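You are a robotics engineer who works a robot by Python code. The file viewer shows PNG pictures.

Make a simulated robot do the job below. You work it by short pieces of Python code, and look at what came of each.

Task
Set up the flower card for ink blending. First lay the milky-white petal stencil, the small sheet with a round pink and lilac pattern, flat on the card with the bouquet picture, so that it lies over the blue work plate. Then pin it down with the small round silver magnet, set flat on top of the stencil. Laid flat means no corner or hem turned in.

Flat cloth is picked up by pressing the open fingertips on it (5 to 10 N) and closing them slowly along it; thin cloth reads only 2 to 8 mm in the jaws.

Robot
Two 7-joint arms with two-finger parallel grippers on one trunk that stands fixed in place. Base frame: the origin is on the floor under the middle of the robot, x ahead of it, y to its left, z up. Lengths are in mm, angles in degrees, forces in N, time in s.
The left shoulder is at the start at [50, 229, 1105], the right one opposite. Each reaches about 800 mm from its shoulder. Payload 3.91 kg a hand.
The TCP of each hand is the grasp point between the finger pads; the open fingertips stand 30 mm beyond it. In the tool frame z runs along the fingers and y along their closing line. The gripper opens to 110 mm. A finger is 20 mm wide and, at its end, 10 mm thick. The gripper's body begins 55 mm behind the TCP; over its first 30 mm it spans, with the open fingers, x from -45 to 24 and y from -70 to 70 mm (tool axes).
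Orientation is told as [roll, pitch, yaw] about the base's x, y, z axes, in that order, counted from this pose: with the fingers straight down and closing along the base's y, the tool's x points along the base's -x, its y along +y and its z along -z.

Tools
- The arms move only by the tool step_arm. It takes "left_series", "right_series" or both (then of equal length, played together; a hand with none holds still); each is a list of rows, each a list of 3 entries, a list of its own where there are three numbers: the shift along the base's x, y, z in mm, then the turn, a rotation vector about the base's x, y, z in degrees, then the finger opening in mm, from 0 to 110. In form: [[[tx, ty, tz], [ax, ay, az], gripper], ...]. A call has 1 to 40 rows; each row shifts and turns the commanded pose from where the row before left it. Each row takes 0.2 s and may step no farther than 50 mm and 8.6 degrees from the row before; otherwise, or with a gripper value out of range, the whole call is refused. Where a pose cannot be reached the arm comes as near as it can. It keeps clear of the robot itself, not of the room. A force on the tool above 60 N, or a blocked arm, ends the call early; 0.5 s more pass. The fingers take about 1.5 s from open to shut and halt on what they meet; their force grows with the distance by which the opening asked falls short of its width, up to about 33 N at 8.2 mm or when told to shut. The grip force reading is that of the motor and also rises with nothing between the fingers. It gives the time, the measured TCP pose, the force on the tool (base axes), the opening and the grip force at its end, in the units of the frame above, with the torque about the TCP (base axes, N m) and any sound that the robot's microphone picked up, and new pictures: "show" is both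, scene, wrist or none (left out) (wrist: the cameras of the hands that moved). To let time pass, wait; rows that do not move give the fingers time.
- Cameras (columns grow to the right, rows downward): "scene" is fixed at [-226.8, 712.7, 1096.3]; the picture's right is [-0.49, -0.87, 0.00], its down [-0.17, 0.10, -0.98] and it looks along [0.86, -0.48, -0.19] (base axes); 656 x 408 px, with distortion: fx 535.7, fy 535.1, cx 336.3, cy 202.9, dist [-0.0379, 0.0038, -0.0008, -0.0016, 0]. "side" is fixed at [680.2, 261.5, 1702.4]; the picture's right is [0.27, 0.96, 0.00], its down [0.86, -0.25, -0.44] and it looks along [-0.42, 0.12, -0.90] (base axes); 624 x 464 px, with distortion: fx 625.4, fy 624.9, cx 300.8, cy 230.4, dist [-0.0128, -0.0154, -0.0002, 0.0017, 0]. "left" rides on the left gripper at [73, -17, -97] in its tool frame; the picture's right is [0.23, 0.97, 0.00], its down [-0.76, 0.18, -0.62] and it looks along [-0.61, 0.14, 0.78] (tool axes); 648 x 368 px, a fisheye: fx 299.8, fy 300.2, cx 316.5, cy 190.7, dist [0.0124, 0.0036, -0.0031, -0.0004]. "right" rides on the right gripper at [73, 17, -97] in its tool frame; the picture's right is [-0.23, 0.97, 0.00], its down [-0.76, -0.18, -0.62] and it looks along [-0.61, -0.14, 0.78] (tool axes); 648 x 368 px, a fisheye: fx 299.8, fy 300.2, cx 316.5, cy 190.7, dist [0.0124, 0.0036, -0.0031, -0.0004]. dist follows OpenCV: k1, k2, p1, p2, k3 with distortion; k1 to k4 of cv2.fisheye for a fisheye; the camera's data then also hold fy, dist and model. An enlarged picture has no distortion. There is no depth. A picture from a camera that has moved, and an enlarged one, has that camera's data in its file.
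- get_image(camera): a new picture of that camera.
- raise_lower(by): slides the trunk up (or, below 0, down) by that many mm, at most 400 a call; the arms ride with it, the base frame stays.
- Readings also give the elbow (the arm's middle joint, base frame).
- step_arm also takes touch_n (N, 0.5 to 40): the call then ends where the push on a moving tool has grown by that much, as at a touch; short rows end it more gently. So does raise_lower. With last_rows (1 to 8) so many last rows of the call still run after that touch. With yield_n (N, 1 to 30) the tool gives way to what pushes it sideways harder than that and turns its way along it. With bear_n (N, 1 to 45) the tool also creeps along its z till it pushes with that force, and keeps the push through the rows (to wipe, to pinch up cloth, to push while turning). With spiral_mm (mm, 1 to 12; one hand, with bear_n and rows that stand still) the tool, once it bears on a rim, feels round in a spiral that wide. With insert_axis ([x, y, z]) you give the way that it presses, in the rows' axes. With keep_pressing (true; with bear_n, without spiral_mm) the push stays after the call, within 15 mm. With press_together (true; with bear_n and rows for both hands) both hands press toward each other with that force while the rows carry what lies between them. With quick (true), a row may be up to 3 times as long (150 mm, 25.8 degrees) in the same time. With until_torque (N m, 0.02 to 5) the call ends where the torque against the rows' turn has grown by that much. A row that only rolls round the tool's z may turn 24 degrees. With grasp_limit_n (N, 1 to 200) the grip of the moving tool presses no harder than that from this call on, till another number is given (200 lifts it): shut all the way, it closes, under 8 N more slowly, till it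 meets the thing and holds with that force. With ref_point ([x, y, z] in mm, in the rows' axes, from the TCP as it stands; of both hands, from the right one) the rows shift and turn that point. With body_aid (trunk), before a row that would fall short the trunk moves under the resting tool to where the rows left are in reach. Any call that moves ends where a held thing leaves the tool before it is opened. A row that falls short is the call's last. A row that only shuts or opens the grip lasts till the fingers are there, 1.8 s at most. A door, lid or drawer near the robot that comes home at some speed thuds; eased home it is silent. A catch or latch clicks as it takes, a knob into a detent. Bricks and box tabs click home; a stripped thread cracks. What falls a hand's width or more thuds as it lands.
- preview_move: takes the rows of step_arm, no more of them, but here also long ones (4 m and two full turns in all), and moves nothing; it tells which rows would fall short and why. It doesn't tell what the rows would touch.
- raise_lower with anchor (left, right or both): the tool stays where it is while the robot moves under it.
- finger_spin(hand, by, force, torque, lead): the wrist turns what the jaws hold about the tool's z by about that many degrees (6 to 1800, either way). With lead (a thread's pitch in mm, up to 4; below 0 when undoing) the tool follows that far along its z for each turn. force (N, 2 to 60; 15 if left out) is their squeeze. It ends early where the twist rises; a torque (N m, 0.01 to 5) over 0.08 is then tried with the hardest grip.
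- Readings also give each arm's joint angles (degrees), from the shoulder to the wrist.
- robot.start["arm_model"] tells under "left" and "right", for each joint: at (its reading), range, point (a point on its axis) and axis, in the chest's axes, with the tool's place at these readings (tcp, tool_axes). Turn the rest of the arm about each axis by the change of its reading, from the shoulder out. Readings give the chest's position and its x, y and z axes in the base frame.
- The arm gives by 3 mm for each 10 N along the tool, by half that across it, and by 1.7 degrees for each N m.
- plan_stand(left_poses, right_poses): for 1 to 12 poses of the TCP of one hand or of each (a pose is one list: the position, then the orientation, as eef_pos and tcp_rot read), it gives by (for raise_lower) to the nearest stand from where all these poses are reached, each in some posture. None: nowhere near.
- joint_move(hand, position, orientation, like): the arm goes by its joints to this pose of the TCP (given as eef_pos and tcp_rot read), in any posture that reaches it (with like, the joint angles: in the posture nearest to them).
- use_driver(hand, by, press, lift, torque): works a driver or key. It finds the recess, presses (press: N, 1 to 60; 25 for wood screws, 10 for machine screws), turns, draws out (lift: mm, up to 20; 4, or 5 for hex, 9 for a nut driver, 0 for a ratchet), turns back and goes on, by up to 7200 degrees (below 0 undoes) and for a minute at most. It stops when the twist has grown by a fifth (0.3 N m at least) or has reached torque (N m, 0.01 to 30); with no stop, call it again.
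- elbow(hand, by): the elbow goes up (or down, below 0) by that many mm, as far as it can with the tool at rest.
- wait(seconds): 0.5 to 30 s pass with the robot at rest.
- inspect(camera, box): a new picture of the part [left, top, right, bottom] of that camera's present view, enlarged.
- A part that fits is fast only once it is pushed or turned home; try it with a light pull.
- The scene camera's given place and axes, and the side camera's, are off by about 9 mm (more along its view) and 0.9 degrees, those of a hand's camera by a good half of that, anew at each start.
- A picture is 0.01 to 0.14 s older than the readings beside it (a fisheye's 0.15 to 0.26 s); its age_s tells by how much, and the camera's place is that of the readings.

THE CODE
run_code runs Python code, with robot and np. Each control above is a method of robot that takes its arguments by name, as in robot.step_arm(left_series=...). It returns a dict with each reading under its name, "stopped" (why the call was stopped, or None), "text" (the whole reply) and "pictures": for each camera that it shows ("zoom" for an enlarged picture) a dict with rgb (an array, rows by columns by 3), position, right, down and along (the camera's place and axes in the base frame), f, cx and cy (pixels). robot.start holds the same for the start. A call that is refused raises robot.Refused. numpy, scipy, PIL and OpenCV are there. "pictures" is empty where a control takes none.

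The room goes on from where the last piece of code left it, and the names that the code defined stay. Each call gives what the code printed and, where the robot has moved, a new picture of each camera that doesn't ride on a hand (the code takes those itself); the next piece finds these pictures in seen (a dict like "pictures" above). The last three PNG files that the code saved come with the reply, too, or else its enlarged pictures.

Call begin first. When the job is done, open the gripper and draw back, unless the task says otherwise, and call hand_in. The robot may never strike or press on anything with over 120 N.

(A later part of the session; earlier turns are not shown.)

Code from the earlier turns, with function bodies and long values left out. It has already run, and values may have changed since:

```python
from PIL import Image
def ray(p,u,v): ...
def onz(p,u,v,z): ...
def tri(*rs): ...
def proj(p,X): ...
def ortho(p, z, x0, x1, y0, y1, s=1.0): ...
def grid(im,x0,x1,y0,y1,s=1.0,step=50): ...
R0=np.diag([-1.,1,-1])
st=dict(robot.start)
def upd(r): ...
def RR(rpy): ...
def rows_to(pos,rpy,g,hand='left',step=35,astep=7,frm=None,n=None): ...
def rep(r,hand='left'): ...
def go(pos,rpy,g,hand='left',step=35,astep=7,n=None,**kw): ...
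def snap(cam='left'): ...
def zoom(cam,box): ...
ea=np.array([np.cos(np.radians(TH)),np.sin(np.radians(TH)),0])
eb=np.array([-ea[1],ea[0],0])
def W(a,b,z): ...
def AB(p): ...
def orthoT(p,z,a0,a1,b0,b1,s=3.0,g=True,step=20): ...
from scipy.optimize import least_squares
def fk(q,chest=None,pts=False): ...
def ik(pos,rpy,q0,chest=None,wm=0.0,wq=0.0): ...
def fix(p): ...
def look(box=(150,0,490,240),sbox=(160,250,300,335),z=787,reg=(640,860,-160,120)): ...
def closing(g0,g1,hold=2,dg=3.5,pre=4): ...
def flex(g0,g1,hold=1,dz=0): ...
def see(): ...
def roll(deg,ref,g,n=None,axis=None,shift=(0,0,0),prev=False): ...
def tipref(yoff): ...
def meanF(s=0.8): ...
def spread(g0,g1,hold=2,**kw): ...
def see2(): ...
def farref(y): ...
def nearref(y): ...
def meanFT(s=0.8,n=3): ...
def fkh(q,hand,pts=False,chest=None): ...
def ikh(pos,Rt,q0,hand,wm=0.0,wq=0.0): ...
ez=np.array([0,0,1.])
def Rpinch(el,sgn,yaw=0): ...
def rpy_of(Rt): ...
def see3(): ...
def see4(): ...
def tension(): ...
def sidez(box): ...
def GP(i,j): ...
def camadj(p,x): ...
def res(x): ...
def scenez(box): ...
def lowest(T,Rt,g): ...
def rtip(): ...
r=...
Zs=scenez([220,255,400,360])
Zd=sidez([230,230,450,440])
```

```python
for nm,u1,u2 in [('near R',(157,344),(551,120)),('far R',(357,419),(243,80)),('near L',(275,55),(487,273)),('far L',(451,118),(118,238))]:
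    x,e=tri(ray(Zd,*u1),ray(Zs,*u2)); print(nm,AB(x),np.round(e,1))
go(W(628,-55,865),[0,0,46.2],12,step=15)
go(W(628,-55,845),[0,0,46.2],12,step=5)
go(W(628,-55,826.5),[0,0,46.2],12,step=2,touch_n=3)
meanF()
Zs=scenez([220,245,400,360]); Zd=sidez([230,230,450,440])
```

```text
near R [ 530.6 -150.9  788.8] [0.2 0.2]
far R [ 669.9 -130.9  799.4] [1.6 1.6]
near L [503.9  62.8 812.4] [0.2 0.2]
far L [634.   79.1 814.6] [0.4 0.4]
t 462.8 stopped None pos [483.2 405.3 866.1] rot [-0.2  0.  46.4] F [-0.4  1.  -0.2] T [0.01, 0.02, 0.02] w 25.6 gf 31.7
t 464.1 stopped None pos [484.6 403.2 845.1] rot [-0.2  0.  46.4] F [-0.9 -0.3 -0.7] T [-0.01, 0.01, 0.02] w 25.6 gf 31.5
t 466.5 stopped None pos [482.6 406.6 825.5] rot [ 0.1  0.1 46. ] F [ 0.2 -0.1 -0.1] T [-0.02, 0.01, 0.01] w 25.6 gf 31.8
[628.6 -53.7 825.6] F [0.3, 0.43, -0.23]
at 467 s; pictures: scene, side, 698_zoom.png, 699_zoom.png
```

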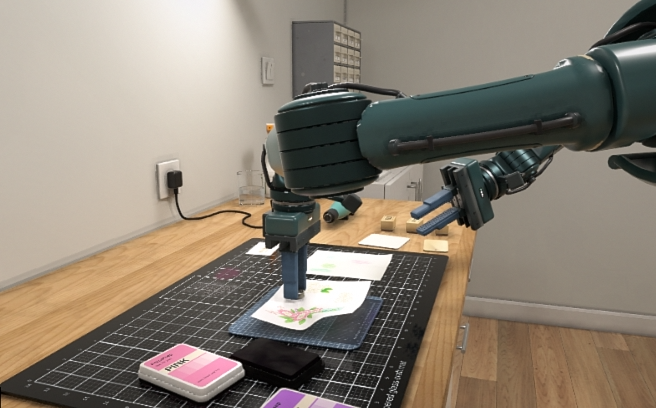

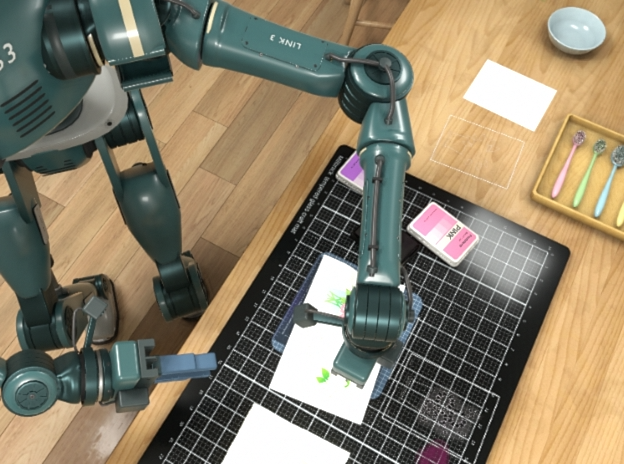

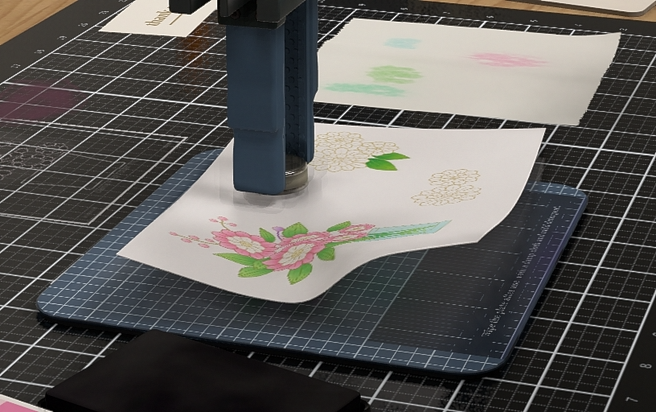

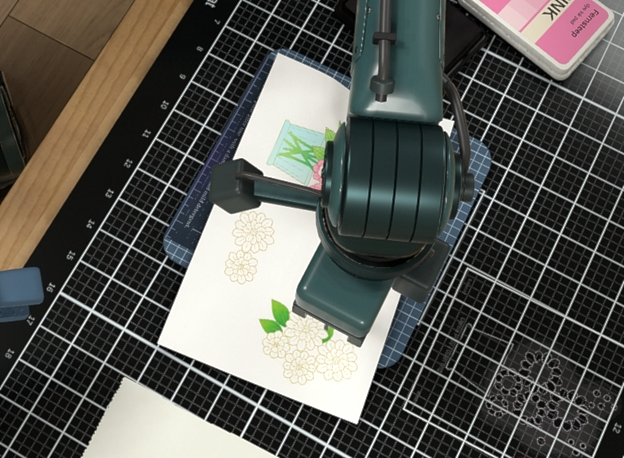

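```python
cor,e=tri(ray(Zd,160,345),ray(Zs,546,128)); print(AB(cor),e)
x,e=tri(ray(Zd,278,53),ray(Zs,477,242)); print('near L',AB(x),e)
fb=x-cor; fb[2]=0; fb/=np.linalg.norm(fb); fa=np.cross(fb,ez); print(AB(fa*100),AB(fb*100))
Rt=Rpinch(31,1,22); rp=rpy_of(Rt); zt=Rt[:,2]; ny=Rt[:,1]
zh=np.array([zt[0],zt[1],0]); zh/=np.linalg.norm(zh)
tipc=cor+19*fa+24*fb; tipc[2]=803.5
tip0=tipc-32*zh; tip0[2]=804.5
print(AB(tipc),AB(tip0),lowest(tipc-30*zt,Rt,14))
pre=tip0-30*zt-zh*15+ez*25
rows=rows_to(pre,rp,14,hand='right',step=15,astep=4)
print(robot.preview_move(right_series=rows+rows_to(tip0-30*zt,rp,14,frm=(pre,rp))+rows_to(tipc-30*zt,rp,14,frm=(tip0-30*zt,rp),step=10))['text'])
```

```text
[ 532.3 -151.7  794. ] [0.9828043071363822, 0.9828043071362982]
near L [507.7  58.9 827.9] [0.32299567212460983, 0.32299567212461483]
[99.3 11.6 -0. ] [-11.6  99.3   0. ]
[ 548.4 -125.6  803.5] [ 518.7 -137.6  804.5] (np.float64(795.8481983252278), np.float64(788.9281558880641))
every row is in reach
at 467 s; pictures: scene, side
```

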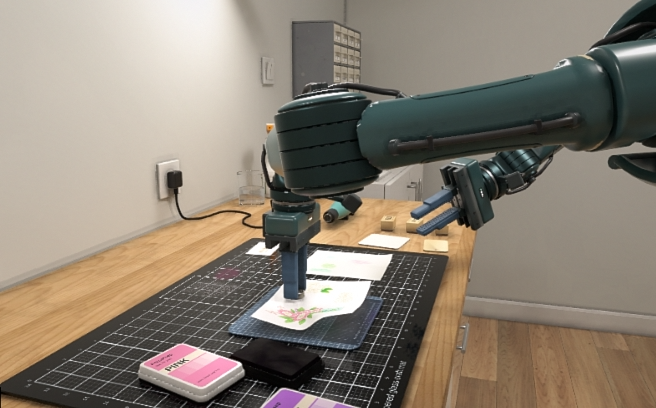

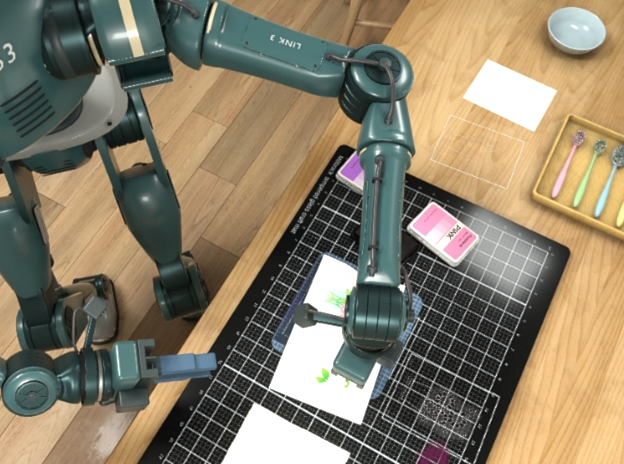

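```python
def onplane(p,u,v,P0,n):
    o,d=ray(p,u,v); return o+d*((P0-o)@n)/(d@n)
for uv in [(546,128),(535,160),(520,195),(505,218),(490,233),(477,242)]:
    print(uv,AB(onplane(Zs,*uv,cor,fa)))
for bb in (-60,-40,-20,0):
  for hd in (35,45):
    Rt=Rpinch(30,1,hd); zt=Rt[:,2]
    q,e=ikh(W(540,bb+10,808)-30*zt,Rt,np.array(st['right_joint angles']),'right',wm=1.0)
    print(bb,hd,q,round(e,1))
```

```text
(546, 128) [ 533.3 -160.8  790.7]
(535, 160) [ 528.4 -118.1  791.2]
(520, 195) [522.2 -65.4 795.7]
(505, 218) [516.7 -18.3 805. ]
(490, 233) [511.8  23.8 816.5]
(477, 242) [508.   56.7 826.9]
-60 35 [  61.5  -15.1  -90.9   61.7 -114.6   23.1  -93.2] 0.0
-60 45 [  60.7  -17.   -86.    53.3  -85.    29.3 -131.1] 0.0
-40 35 [  60.4  -17.4  -90.8   61.  -119.2   23.7  -89.5] 0.0
-40 45 [  60.6  -19.   -87.3   52.9  -87.3   28.  -127.8] 0.0
-20 35 [  59.3  -19.9  -90.7   59.9 -123.2   24.3  -86.3] 0.0
-20 45 [  60.3  -21.3  -88.5   52.2  -89.8   27.  -124.6] 0.0
0 35 [  58.1  -22.5  -90.8   58.5 -126.8   24.8  -83.6] 0.0
0 45 [  60.   -23.   -90.    52.3  -93.    25.4 -120.3] 2.4
at 467 s; pictures: none, as the robot has not moved
```

```python
Rt=Rpinch(31,1,35); rp=rpy_of(Rt); zt=Rt[:,2]; ny=Rt[:,1]
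zh=np.array([zt[0],zt[1],0]); zh/=np.linalg.norm(zh)
tipc=W(535,-12,807); tip0=tipc-36*zh; tip0[2]=808
pre=tip0-30*zt-zh*10+ez*15
rows=rows_to(pre,rp,14,hand='right',step=15,astep=4)
print(robot.preview_move(right_series=rows+rows_to(tip0-30*zt,rp,14,frm=(pre,rp))+rows_to(tipc-30*zt,rp,14,frm=(tip0-30*zt,rp),step=10))['text'])
go(pre,rp,14,hand='right',step=12,astep=4,touch_n=6)
r=upd(robot.wait(seconds=0.6)); print(AB(r['right_eef_pos']),AB(pre),r['right_joint angles'],r['right_elbow'])
Zs=scenez([250,245,450,370]); Zr=zoom('right',[150,0,450,220]); Zl=fix(zoom('left',[170,0,570,200]))
```

```text
every row is in reach
t 474.0 stopped None pos [373.9 297.7 838.1] rot [ 59.2   0.1 -10.2] F [-0.5  0.4  0.1] T [0.0, 0.03, 0.0] w 14.3 gf 0.1
[474.6 -53.7 838. ] [476.3 -53.1 838.5] [75.8, -11.1, -107.1, 78.0, -138.2, 18.5, -47.6] [337.2, -151.2, 1025.7]
at 475 s; pictures: scene, side, 706_zoom.png, 707_zoom.png, 708_zoom.png
```

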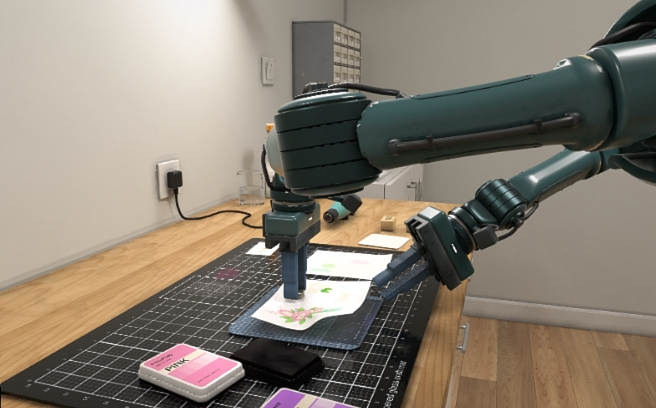

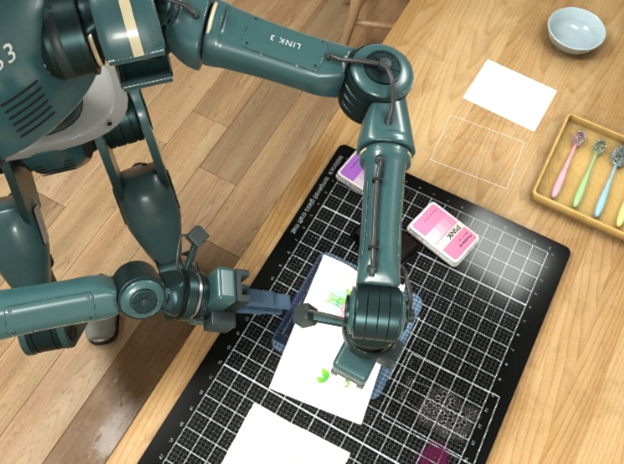

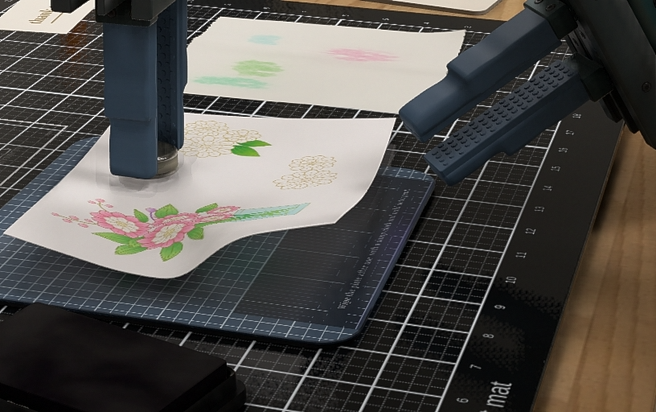

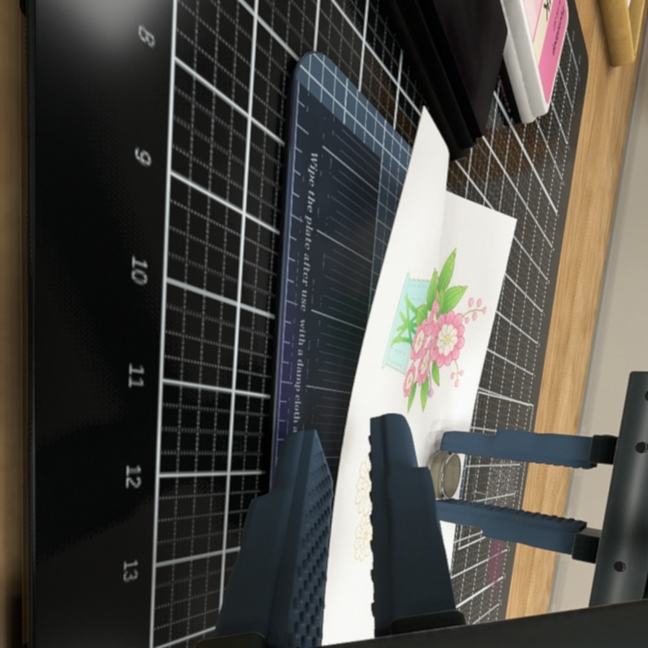

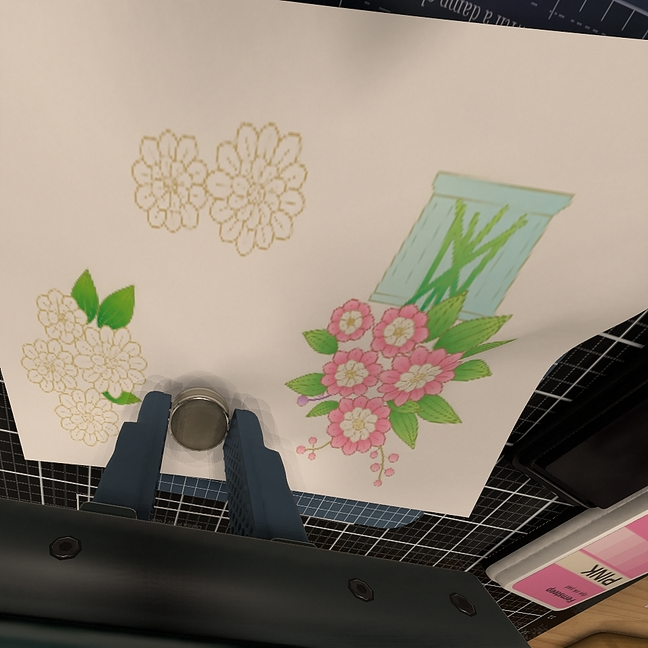

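```python
obs=[((172,173),GP(0,9)),((164,381),GP(0,11)),((156,566),GP(0,13)),((176,59),GP(0,8)),((425,106),W(507.7,58.9,827.9)),((243,217),GP(1,9)),((232,391),GP(1,11))]
obs=obs[:5]
def res(x): return np.r_[np.concatenate([(proj(camadj(Zr,x),X)[0]-np.array(uv)) for uv,X in obs]),x[:3]/3,x[3:]/0.3]
sol=least_squares(res,np.zeros(6)); print(sol.x,sol.fun)
Zr2=camadj(Zr,sol.x)
for uv in [(425,106),(400,200),(375,300),(357,380),(342,450),(331,520),(324,600)]:
    print(uv,AB(onplane(Zr2,*uv,cor,fa)))
```

```text
[-3.6  3.3  5.4  0.3 -0.1  0.2] [-0.9 -0.2 -0.4 -0.6  1.  -0.3 -0.9  0.4  1.6  0.5 -1.2  1.1  1.8  0.9
 -0.2  0.8]
(425, 106) [507.7  59.1 827.4]
(400, 200) [510.3  36.3 820.5]
(375, 300) [513.6   8.5 812.8]
(357, 380) [516.5 -16.7 806.6]
(342, 450) [519.4 -41.3 800.9]
(331, 520) [522.5 -68.2 796.5]
(324, 600) [ 526.4 -101.6  793.7]
at 475 s; pictures: none, as the robot has not moved
```

```python
for i in range(5):
    r=upd(robot.step_arm(left_series=[[[0,0,-0.6],[0,0,0],12]]+[[[0,0,0],[0,0,0],12]]*3))
    F=np.array(r['left_mean force']); print(i,AB(r['left_eef_pos']),AB(F))
    if F[2]>1.2: break
edge=W(517.3,-24,806.3)
tip0=edge-12*zh; tipc=edge+23*zh
go(tip0-30*zt,rp,14,hand='right',step=3,touch_n=4)
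upd(robot.wait(seconds=0.5)); print(AB(np.array(st['right_eef_pos'])+30*zt))
scenez([290,260,420,345])
go(tipc-30*zt,rp,14,hand='right',step=2.5,touch_n=3)
upd(robot.wait(seconds=0.5)); print(AB(np.array(st['right_eef_pos'])+30*zt),st['right_joint angles'],st['right_mean force'])
scenez([290,260,420,345]); zoom('right',[190,20,430,220])
```

```text
0 [628.6 -53.7 825.7] [-0.  -0.2 -0.3]
1 [627.6 -53.2 825.6] [-0.2  0.2 -0.1]
2 [627.8 -53.2 824.3] [-0.2 -0.3  0.1]
3 [627.9 -53.3 824.4] [ 0.1 -0.   0.1]
4 [627.9 -53.3 824.1] [-0.  -0.1  1.7]
t 481.3 stopped None pos [375.5 312.7 820.8] rot [ 59.2   0.1 -10.2] F [-0.1  0.9  0.3] T [-0.01, -0.01, -0.02] w 14.3 gf 0.1
[507.6 -29.5 805.4]
t 485.0 stopped None pos [383.2 345.2 823.3] rot [58.8  0.  -9.7] F [0.3 0.  0.7] T [-0.01, 0.0, 0.0] w 14.3 gf 0.3
[536.1 -12.3 807.9] [78.9, -23.7, -116.1, 60.9, -124.8, 9.4, -51.0] [0.0, 0.04, 0.12]
at 486 s; pictures: scene, side, 717_zoom.png, 720_zoom.png, 721_zoom.png
```

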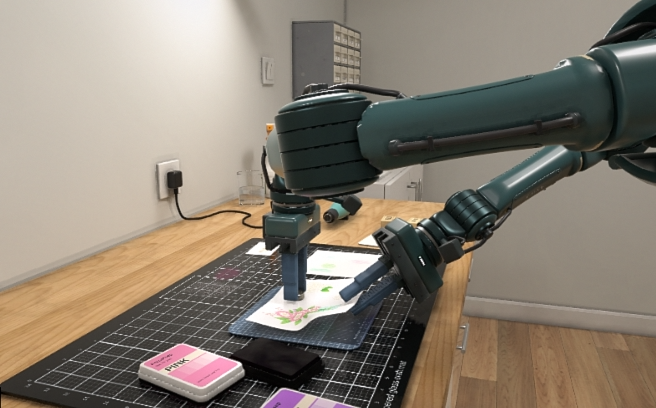

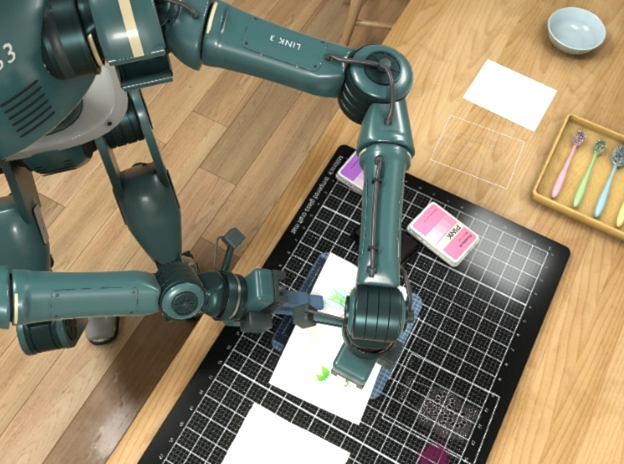

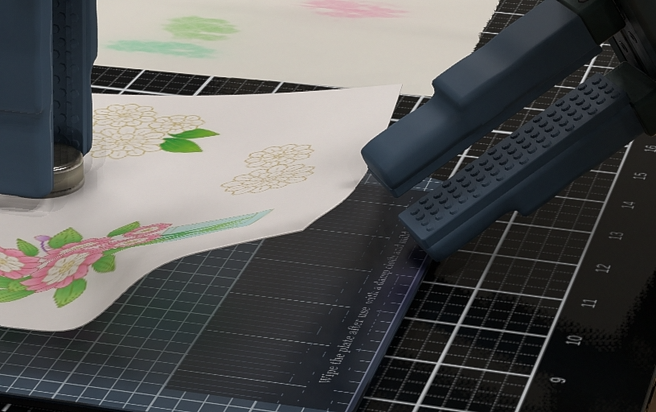

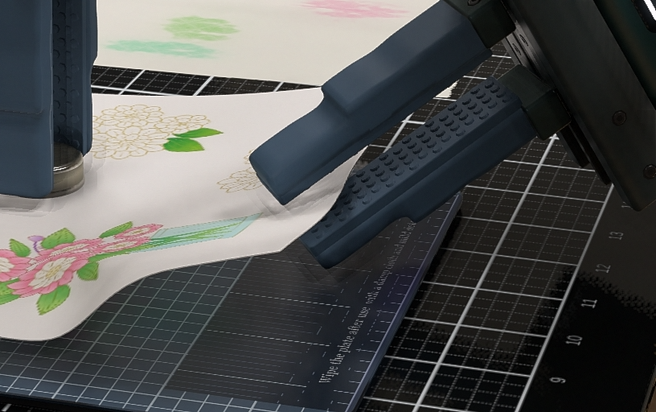

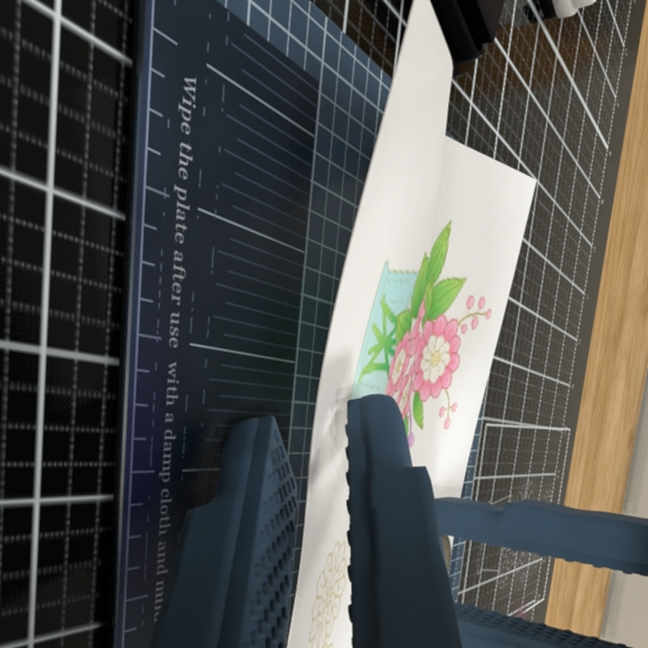

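```python
go(W(640,-30,880),[0,0,46.2],12,step=8)
r=upd(robot.step_arm(right_series=[[[0,0,1],[0,0,0],float(g)] for g in (10,10,6.5,6.5)])); rep(r,'right')
rv=ea*14.0-eb*6
n=8
rows=[[list(map(float,(ez*18-eb*3)/n)),list(map(float,rv/n)),6.5]]*n
print(robot.preview_move(right_series=rows)['text'])
r=upd(robot.step_arm(right_series=rows,ref_point=list(map(float,rtip())),touch_n=4)); rep(r,'right'); print(st['right_joint angles'])
Rr=RR(st['right_tcp_rot']).as_matrix()@R0; print(lowest(np.array(st['right_eef_pos']),Rr,6),AB(Rr[:,1]*100))
scenez([220,235,440,370]); zoom('right',[190,20,430,220])
```

```text
t 487.6 stopped None pos [473.2 432.5 878.7] rot [ 0.   0.  45.9] F [-0.2  0.  -0.5] T [0.01, 0.04, 0.01] w 25.6 gf 32.1
t 489.1 stopped None pos [384.3 346.4 827.5] rot [58.8  0.  -9.7] F [-0.3 -0.4  0. ] T [0.01, -0.02, -0.01] w 7.5 gf 0.1
every row is in reach
t 491.4 stopped None pos [387.  340.3 839.3] rot [71.7  8.  -8.7] F [-0.3 -0.1  0.3] T [-0.01, -0.02, 0.0] w 7.4 gf 0.1
[68.5, -16.8, -105.8, 62.4, -133.0, 1.0, -53.1]
(np.float64(793.7275850706521), np.float64(816.357753357231)) [33.1  7.9 94. ]
at 492 s; pictures: scene, side, 727_zoom.png, 728_zoom.png
```

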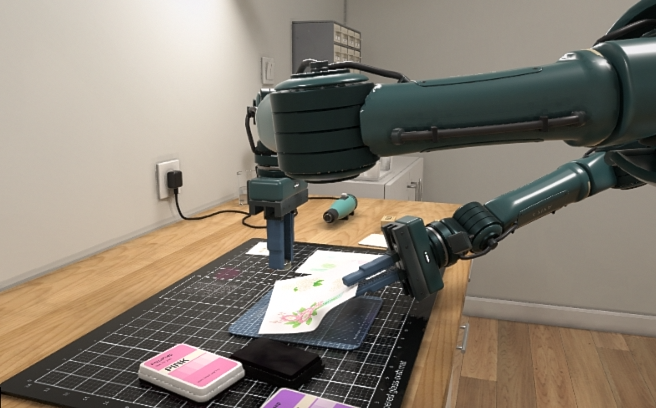

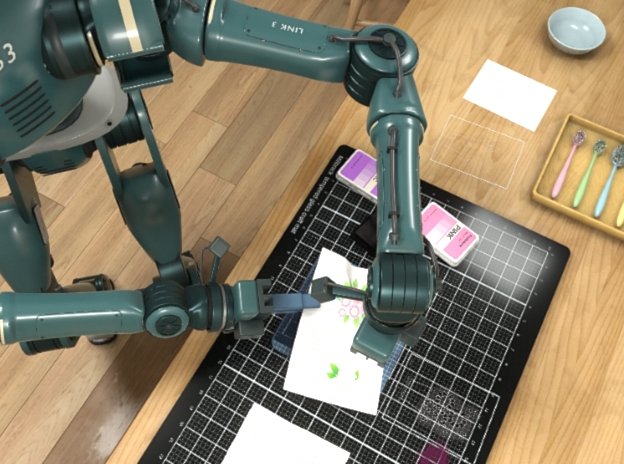

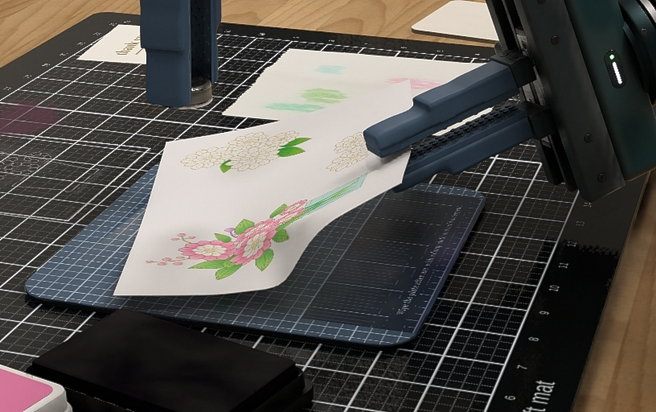

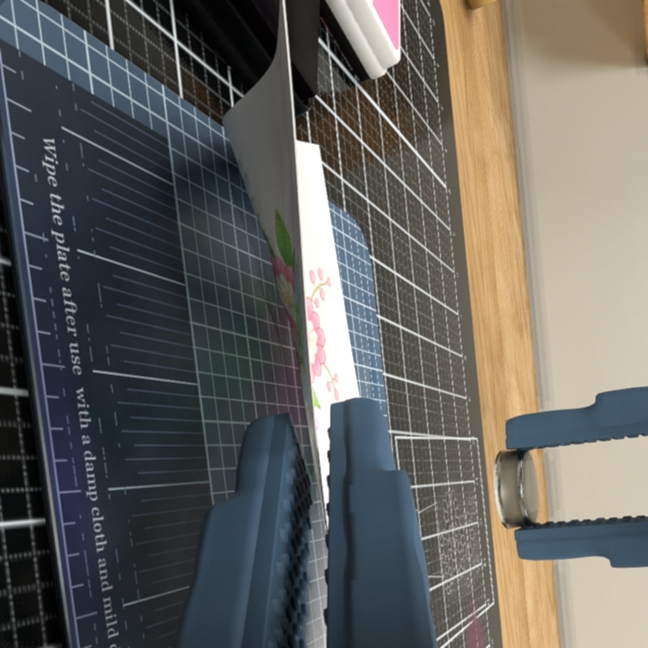

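```python
r=upd(robot.step_arm(right_series=[[[0,0,0],[0,0,0],1.0]]*4,grasp_limit_n=8)); rep(r,'right')
r=upd(robot.step_arm(right_series=[[[0,0,3],[0,0,0],1.0]]*5)); rep(r,'right')
n=10
rows=[[list(map(float,(-eb*45+ea*0+ez*5)/n)),[0,0,-14/n],1.0]]*n
print(robot.preview_move(right_series=rows)['text'])
r=upd(robot.step_arm(right_series=rows,ref_point=list(map(float,rtip())),touch_n=4)); rep(r,'right'); print(st['right_joint angles'])
go(W(690,60,900),[0,0,46.2],12,step=15)
upd(robot.wait(seconds=0.5))
Zs=scenez([220,225,440,370]); Zd=sidez([230,230,450,440])
```

```text
t 492.8 stopped None pos [387.  340.5 839.3] rot [71.7  8.  -8.7] F [-0.6 -0.7  0.7] T [0.05, -0.02, 0.02] w 1.6 gf 10.6
t 494.2 stopped None pos [386.2 340.1 854. ] rot [71.7  8.  -8.7] F [ 0.2 -0.1 -0.5] T [-0.02, -0.01, -0.02] w 1.6 gf 10.5
every row is in reach
t 496.7 stopped None pos [413.1 309.6 858.8] rot [ 71.8   7.9 -22.7] F [ 0.   0.4 -0.4] T [-0.03, 0.02, 0.03] w 1.6 gf 10.3
[51.3, -10.4, -81.8, 74.2, -157.7, 23.5, -53.3]
t 498.6 stopped None pos [446.  528.7 900. ] rot [-0.1  0.3 46.4] F [ 0.2 -0.4  0.4] T [0.0, -0.02, 0.03] w 25.6 gf 31.7
at 499 s; pictures: scene, side, 736_zoom.png, 737_zoom.png
```

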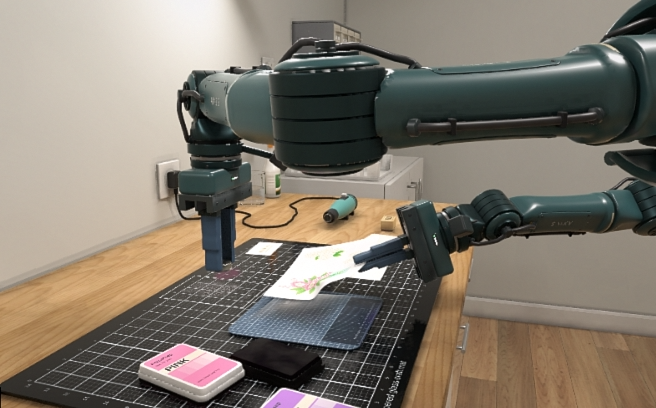

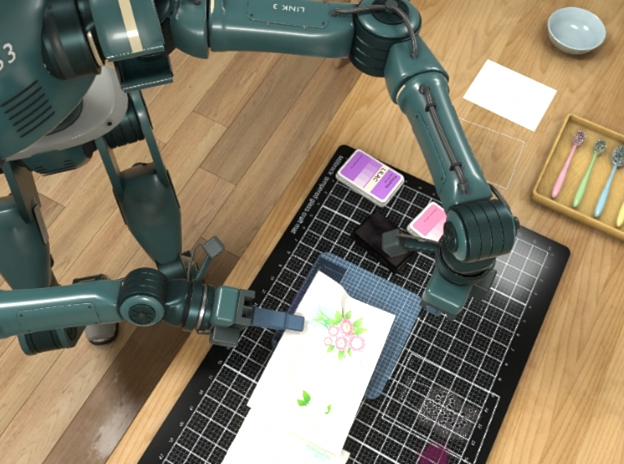

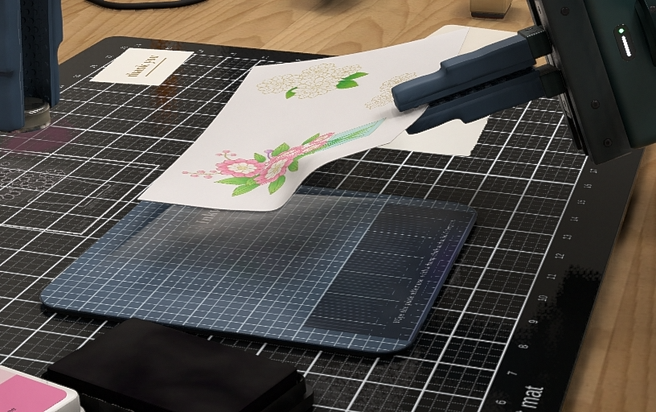

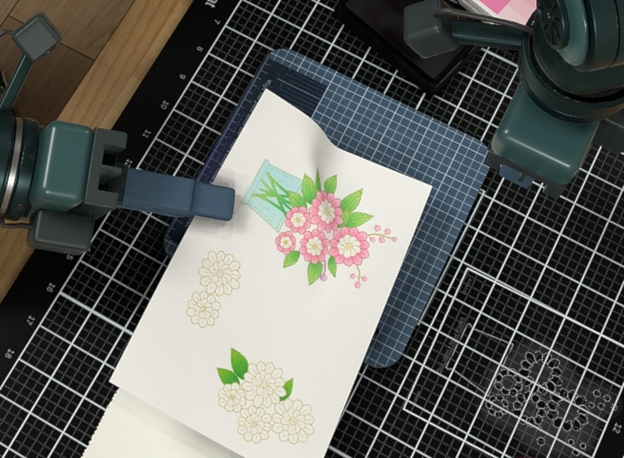

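```python
for nm,u1,u2 in [('far L',(432,185),(138,199)),('kink',(338,149),(280,208)),('ridge',(312,117),(305,170))]:
    x,e=tri(ray(Zd,*u1),ray(Zs,*u2)); print(nm,AB(x),np.round(e,1))
print(AB(onz(Zd,267,87,855)))
go(W(600,55,900),[0,0,-43.8],12,step=15)
go(W(582,43,860),[0,0,-43.8],12,step=10)
go(W(582,43,830),[0,0,-43.8],12,step=5,touch_n=4)
meanF()
for i in range(14):
    r=upd(robot.step_arm(left_series=[[[0,0,-0.8],[0,0,0],12]]+[[[0,0,0],[0,0,0],12]]*3))
    F=np.array(r['left_mean force']); print(i,AB(r['left_eef_pos']),AB(F))
    if F[2]>1.0: break
scenez([220,225,440,370])
```

```text
far L [643.6  25.7 822. ] [0.4 0.4]
kink [575.   17.2 822.5] [1.9 1.9]
ridge [555.9  22.1 845.6] [2.6 2.6]
[518.2  22.3 855. ]
t 500.9 stopped stopped in row 8 (left hand): the held thing left the tool; the commanded pose is now the measured one pos [419.2 499.7 900. ] rot [-0.1  0.   6.1] F [-0.2 -0.5  0.1] T [0.0, 0.01, 0.01] w 12.0 gf 0.0
t 502.9 stopped None pos [379.9 443.1 861.3] rot [ -0.2  -0.1 -44. ] F [ 0.  -0.5  0.7] T [-0.01, 0.03, 0.02] w 12.0 gf 0.0
t 504.7 stopped None pos [382.2 440.4 828.3] rot [  0.   -0.1 -43.9] F [ 0.4  0.4 -0.3] T [0.0, -0.03, 0.0] w 12.0 gf 0.0
[581.5  41.  828.5] F [-0.12, -0.26, -0.06]
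0 [582.5  41.9 827.5] [ 0.1 -0.5 -0.2]
1 [581.9  42.1 826.1] [ 0.2  0.  -0.4]
2 [581.9  42.1 826.2] [-0.1  0.2 -0.1]
3 [582.9  42.4 826. ] [0.1 0.1 0.3]
4 [581.9  42.8 822.7] [-0.1 -0.1 -0.1]
5 [581.9  42.6 822.8] [-0.1 -0.4 -0.1]
6 [582.1  41.7 821.6] [-0.1  0.1 -0.1]
7 [581.9  42.1 821.3] [ 0.2 -0.3  0. ]
8 [581.9  42.6 821.4] [-0.1 -0.3  0.1]
9 [581.9  42.6 821.4] [-0.2  0.3  0.1]
10 [581.7  43.5 820.1] [ 0.  -0.1  0.4]
11 [581.7  43.5 820.1] [-0.1  0.1  2.3]
at 516 s; pictures: scene, side, 755_zoom.png
```

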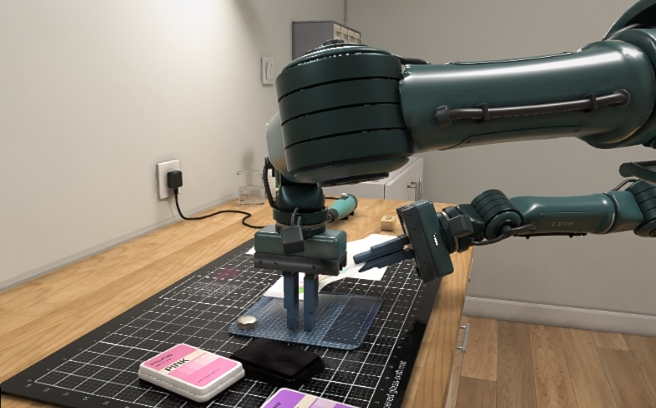

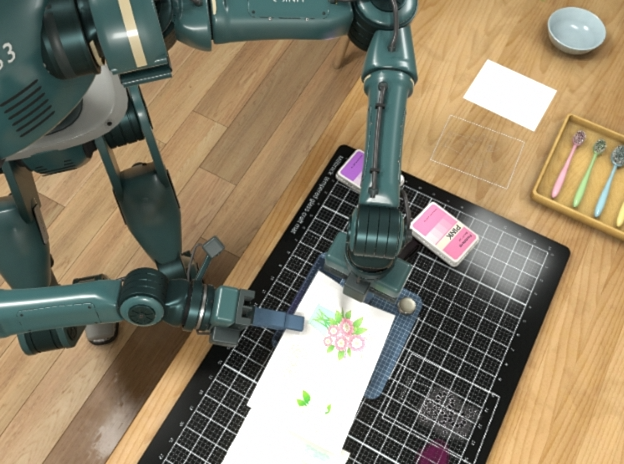

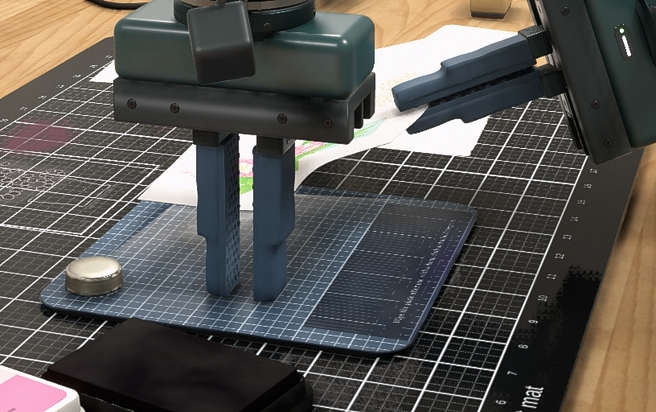

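```python
r=upd(robot.step_arm(left_series=[[[0,0,3],[0,0,0],12]]*3))
go(W(650,58,860),[0,0,-43.8],50,step=12)
upd(robot.wait(seconds=0.6))
Zm=fix(zoom('left',[230,20,410,170])); Zms=scenez([215,300,285,345])
Image.fromarray(orthoT(Zm,799,615,700,15,100,s=6,step=10)).save('a.png'); Image.fromarray(Zms['rgb']).save('b.png')
```

```text
t 519.3 stopped None pos [420.3 499.7 861.2] rot [  0.3   0.4 -44. ] F [ 0.1 -0.2  0.6] T [-0.02, -0.01, 0.0] w 49.9 gf 0.1
at 520 s; pictures: scene, side, a.png, b.png
```

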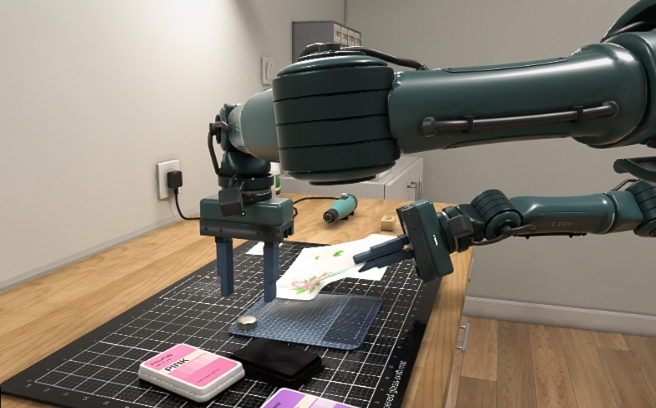

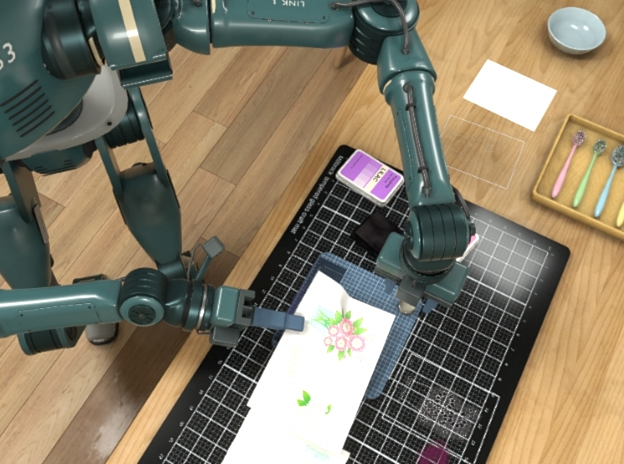

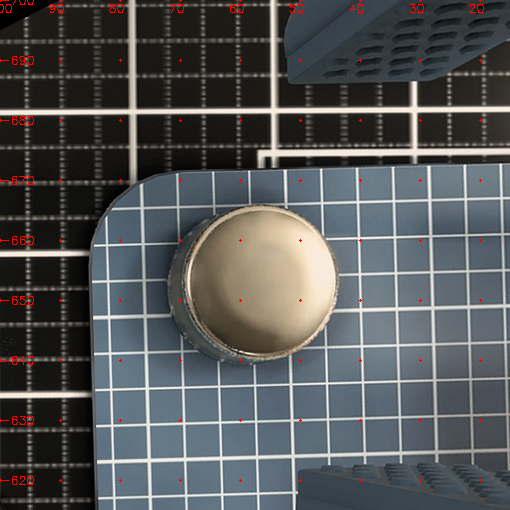

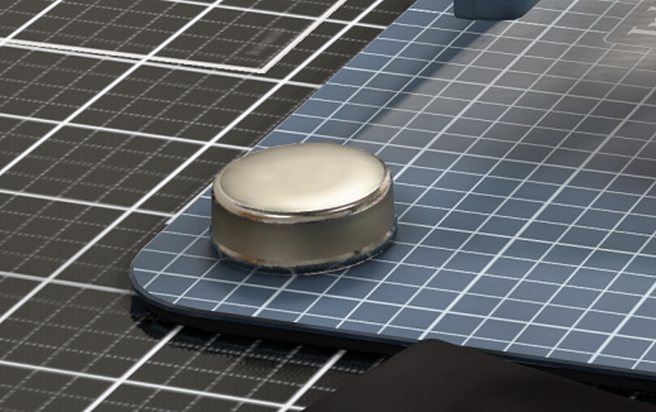

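```python
go(W(653.3,56.5,830),[0,0,-43.8],44,step=8)
go(W(653.3,56.5,821.8),[0,0,-43.8],44,step=2,touch_n=3)
r=upd(robot.step_arm(left_series=[[[0,0,0],[0,0,0],float(g)] for g in (38,34,30,26,22,22,22)],grasp_limit_n=14)); rep(r); print(AB(r['left_eef_pos']))
for i in range(5):
    r=upd(robot.step_arm(left_series=[[[0,0,1.2],[0,0,0],22]]+[[[0,0,0],[0,0,0],22]]*2)); print(AB(r['left_eef_pos']),AB(r['left_mean force']),r['left_width'])
scenez([215,300,285,345])
r=go(W(582,43,828),[0,0,-43.8],22,step=6)
scenez([220,225,440,370])
```

```text
t 521.1 stopped None pos [421.3 502.5 828.5] rot [ -0.2   0.  -43.8] F [0.  0.2 0. ] T [-0.02, -0.01, -0.01] w 43.9 gf 0.0
t 522.2 stopped None pos [423.5 502.1 822.4] rot [ -0.2   0.  -43.8] F [-0.3 -0.3  0.8] T [0.03, 0.0, 0.01] w 43.9 gf 0.0
t 524.8 stopped None pos [423.5 502.2 822.4] rot [ -0.2   0.  -43.8] F [ 0.5 -0.8 -0.2] T [-0.03, -0.01, -0.02] w 25.6 gf 11.6
[654.6  55.6 822.4]
[654.5  55.7 822.6] [ 0.2  0.2 -1.5] 25.6
[653.6  55.6 824.9] [-0.  -0.3 -0.3] 25.6
[654.5  56.3 825.8] [-0.1 -0.5 -0.2] 25.6
[653.4  56.1 825.9] [ 0.2 -0.2 -0.2] 25.6
[654.6  55.9 827.4] [-0.2  0.1  0.1] 25.6
t 531.4 stopped None pos [381.1 441.8 828. ] rot [ -0.2   0.  -43.8] F [ 0.1 -0.5 -0.7] T [0.0, 0.0, 0.03] w 25.6 gf 12.2
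at 531 s; pictures: scene, side, 771_zoom.png, 773_zoom.png
```

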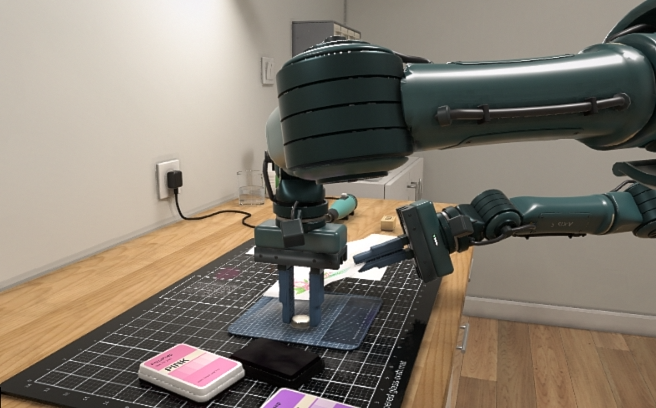

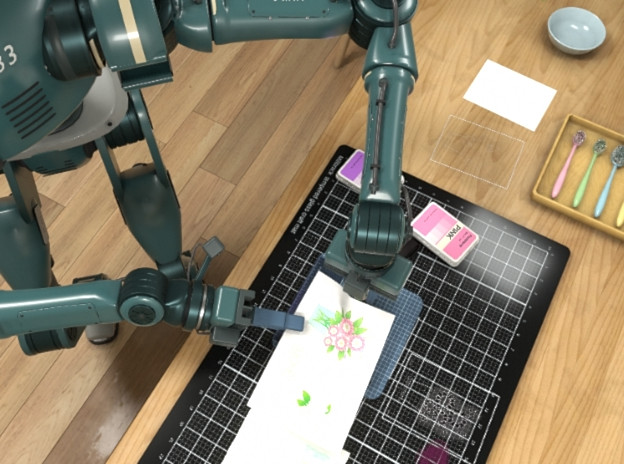

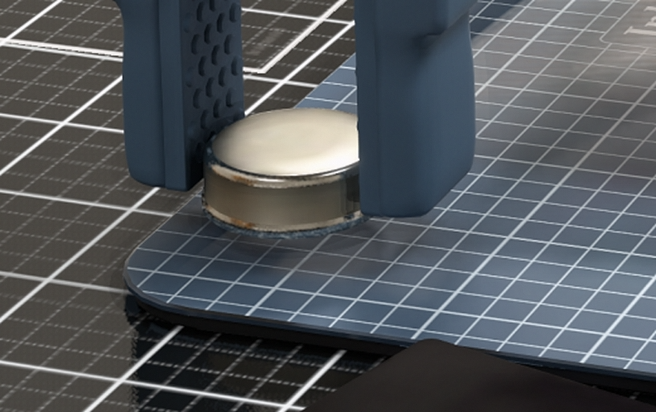

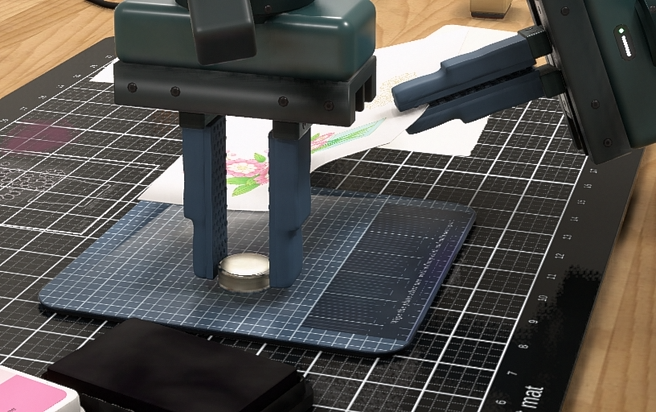

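```python
for i in range(12):
    r=upd(robot.step_arm(left_series=[[[0,0,-0.8],[0,0,0],22]]+[[[0,0,0],[0,0,0],22]]*3))
    F=np.array(r['left_mean force']); print(i,AB(r['left_eef_pos']),AB(F))
    if F[2]>0.8: break
r=upd(robot.step_arm(left_series=[[[0,0,0],[0,0,0],float(g)] for g in (27,31,35,40,40)])); rep(r)
r=upd(robot.step_arm(left_series=[[[0,0,3],[0,0,0],40]]*4))
go(W(582,60,905),[0,0,-43.8],60,step=15)
upd(robot.wait(seconds=0.6))
Zl=fix(zoom('left',[170,0,470,220])); Zs=scenez([220,225,440,370])
Image.fromarray(orthoT(Zl,799,500,680,-40,100,s=4)).save('a.png'); Image.fromarray(Zl['rgb']).save('b.png'); Image.fromarray(Zs['rgb']).save('c.png')
```

```text
0 [581.8  42.  826.7] [-0.2  0.   0.1]
1 [581.9  42.1 826.7] [-0.2 -0.  -0.6]
2 [580.5  43.1 824.9] [-0.1  0.2 -0.3]
3 [581.7  43.4 823.7] [ 0.1 -0.4 -1.6]
4 [581.7  43.4 823.8] [-0.2 -0.4 -1.9]
5 [582.1  43.3 823.2] [-0.2  0.1 -1.5]
6 [582.1  43.3 823.2] [-0.7  0.3 -0.1]
7 [582.1  43.3 823.2] [-0.2  0.4  2.1]
t 540.4 stopped None pos [380.5 441.8 820.9] rot [  0.3   0.  -43.8] F [ 0.1 -0.2  0.1] T [0.0, 0.0, 0.04] w 39.8 gf 0.0
t 543.0 stopped None pos [368.7 454.8 905.9] rot [  0.1  -0.2 -43.9] F [-0.5 -0.6  0.3] T [-0.01, 0.0, 0.01] w 59.2 gf 0.0
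at 544 s; pictures: scene, side, a.png, b.png, c.png
```

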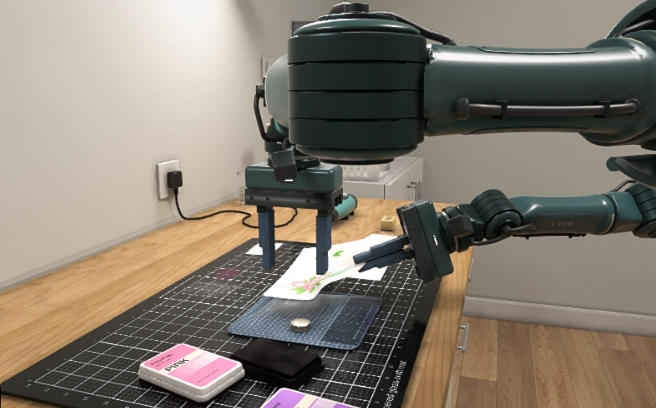

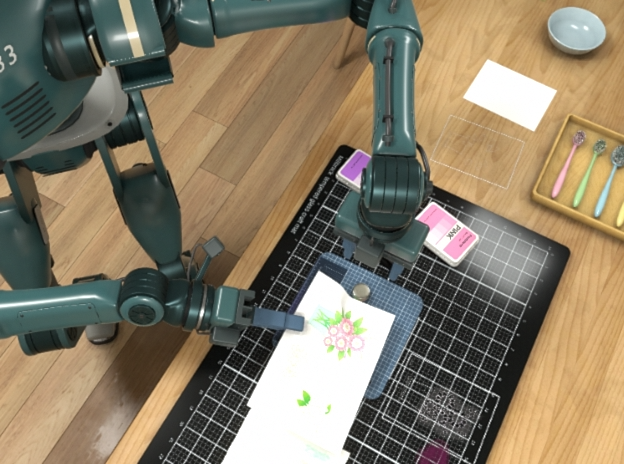

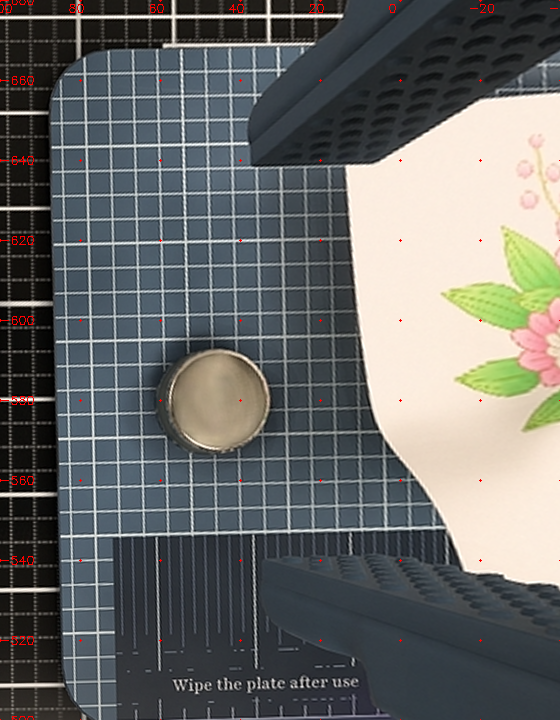

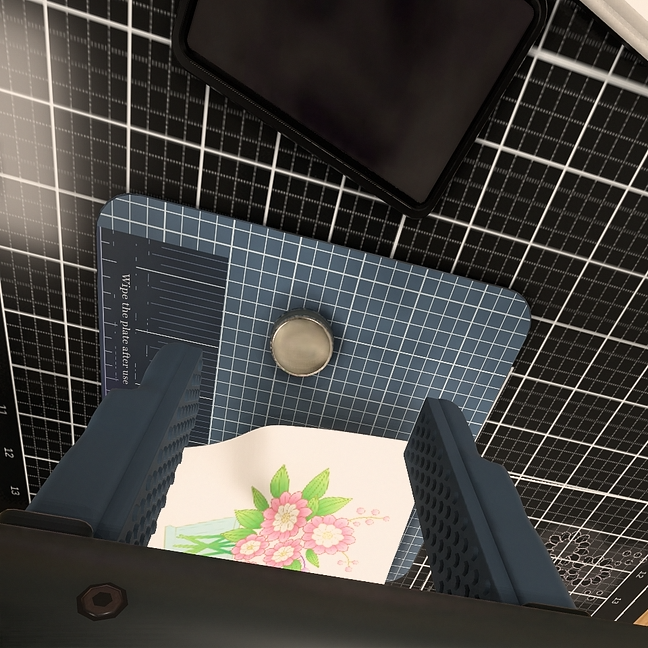

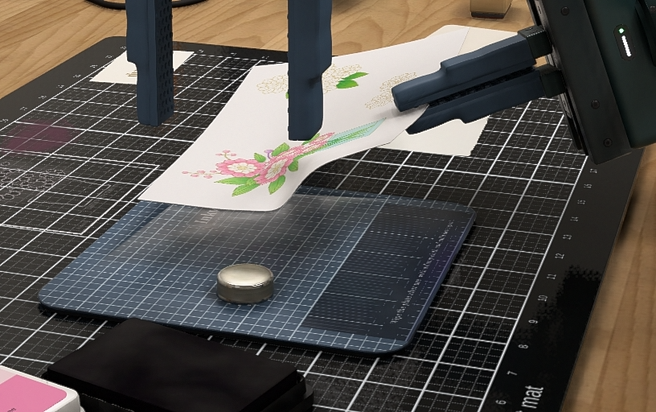

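```python
r=robot.wait(seconds=0.5); upd(r)
print(r['text'])
```

```text
t: 544.1
left_eef_pos: [370.5, 455.5, 905.9]
left_tcp_rot: [0.1, -0.2, -43.9]
left_force: [-0.9, -0.2, 0.3]
left_mean force: [0.06, -0.07, -0.15]
left_ft_torque: [-0.01, -0.03, 0.0]
left_width: 59.2
left_finger_force: 0.1
left_joint angles: [69.8, 88.0, -70.1, 107.8, 89.4, -89.8, -24.1]
left_elbow: [79.7, 540.8, 1099.5]
right_eef_pos: [413.1, 309.6, 858.7]
right_tcp_rot: [71.8, 7.8, -22.8]
right_force: [-0.3, 0.1, -0.5]
right_mean force: [-0.26, -0.4, -0.4]
right_ft_torque: [0.0, 0.02, -0.01]
right_width: 1.6
right_finger_force: 10.6
right_joint angles: [51.0, -10.5, -80.9, 74.5, -157.0, 24.1, -54.7]
right_elbow: [287.7, -153.7, 915.3]
trunk travel left (down, up): [-324.0, 179.0]
chest position: [-1.3, -1.0, 1100.1]
chest axes: [[1.0, 0.0, 0.0], [0.0, 1.0, 0.0], [0.0, 0.0, 1.0]]
at 544 s; pictures: scene, side
```

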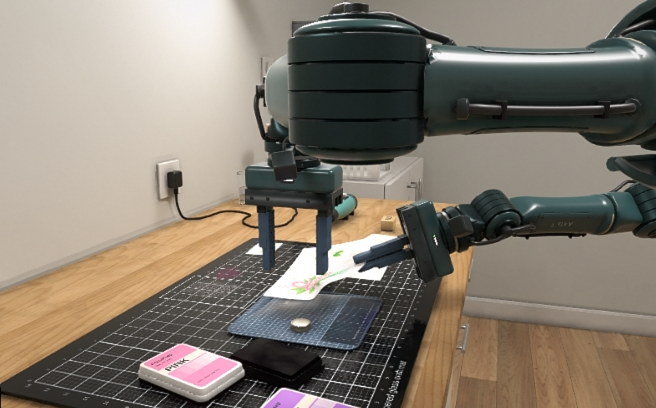

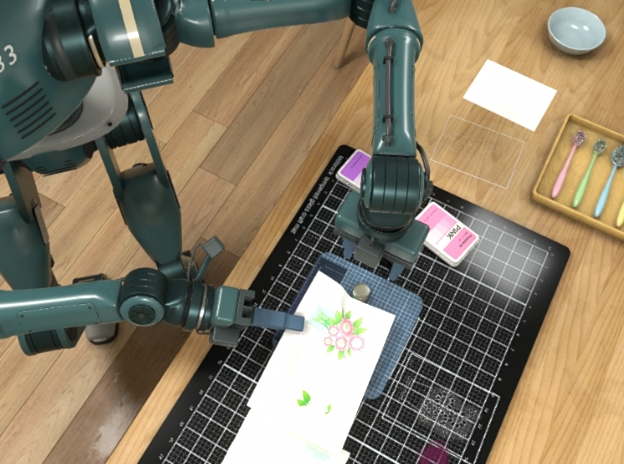

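```python
Zs=scenez([220,225,420,360]); Zd=sidez([230,230,450,440]); Zl=fix(zoom('left',[130,0,510,260]))
Image.fromarray(Zs['rgb']).save('a.png');Image.fromarray(Zd['rgb']).save('b.png');Image.fromarray(Zl['rgb']).save('c.png')
print(Zs['rgb'].shape,Zd['rgb'].shape,Zl['rgb'].shape)
print(AB(st['right_eef_pos']),AB(st['left_eef_pos']))
Rt=RR(st['right_tcp_rot']).as_matrix()@R0
print([AB(Rt[:,i]).round(2) for i in range(3)])
print(lowest(np.array(st['right_eef_pos']),Rt,2))
```

```text
(412, 656, 3) (458, 624, 3) (648, 648, 3)
[511.  -73.2 858.7] [584.1  60.1 905.9]
[array([-0.4,  0.9,  0.1]), array([ 0.3, -0. ,  0.9]), array([ 0.9,  0.4, -0.3])]
(np.float64(813.1413167581698), np.float64(837.7064795509434))
at 544 s; pictures: a.png, b.png, c.png
```

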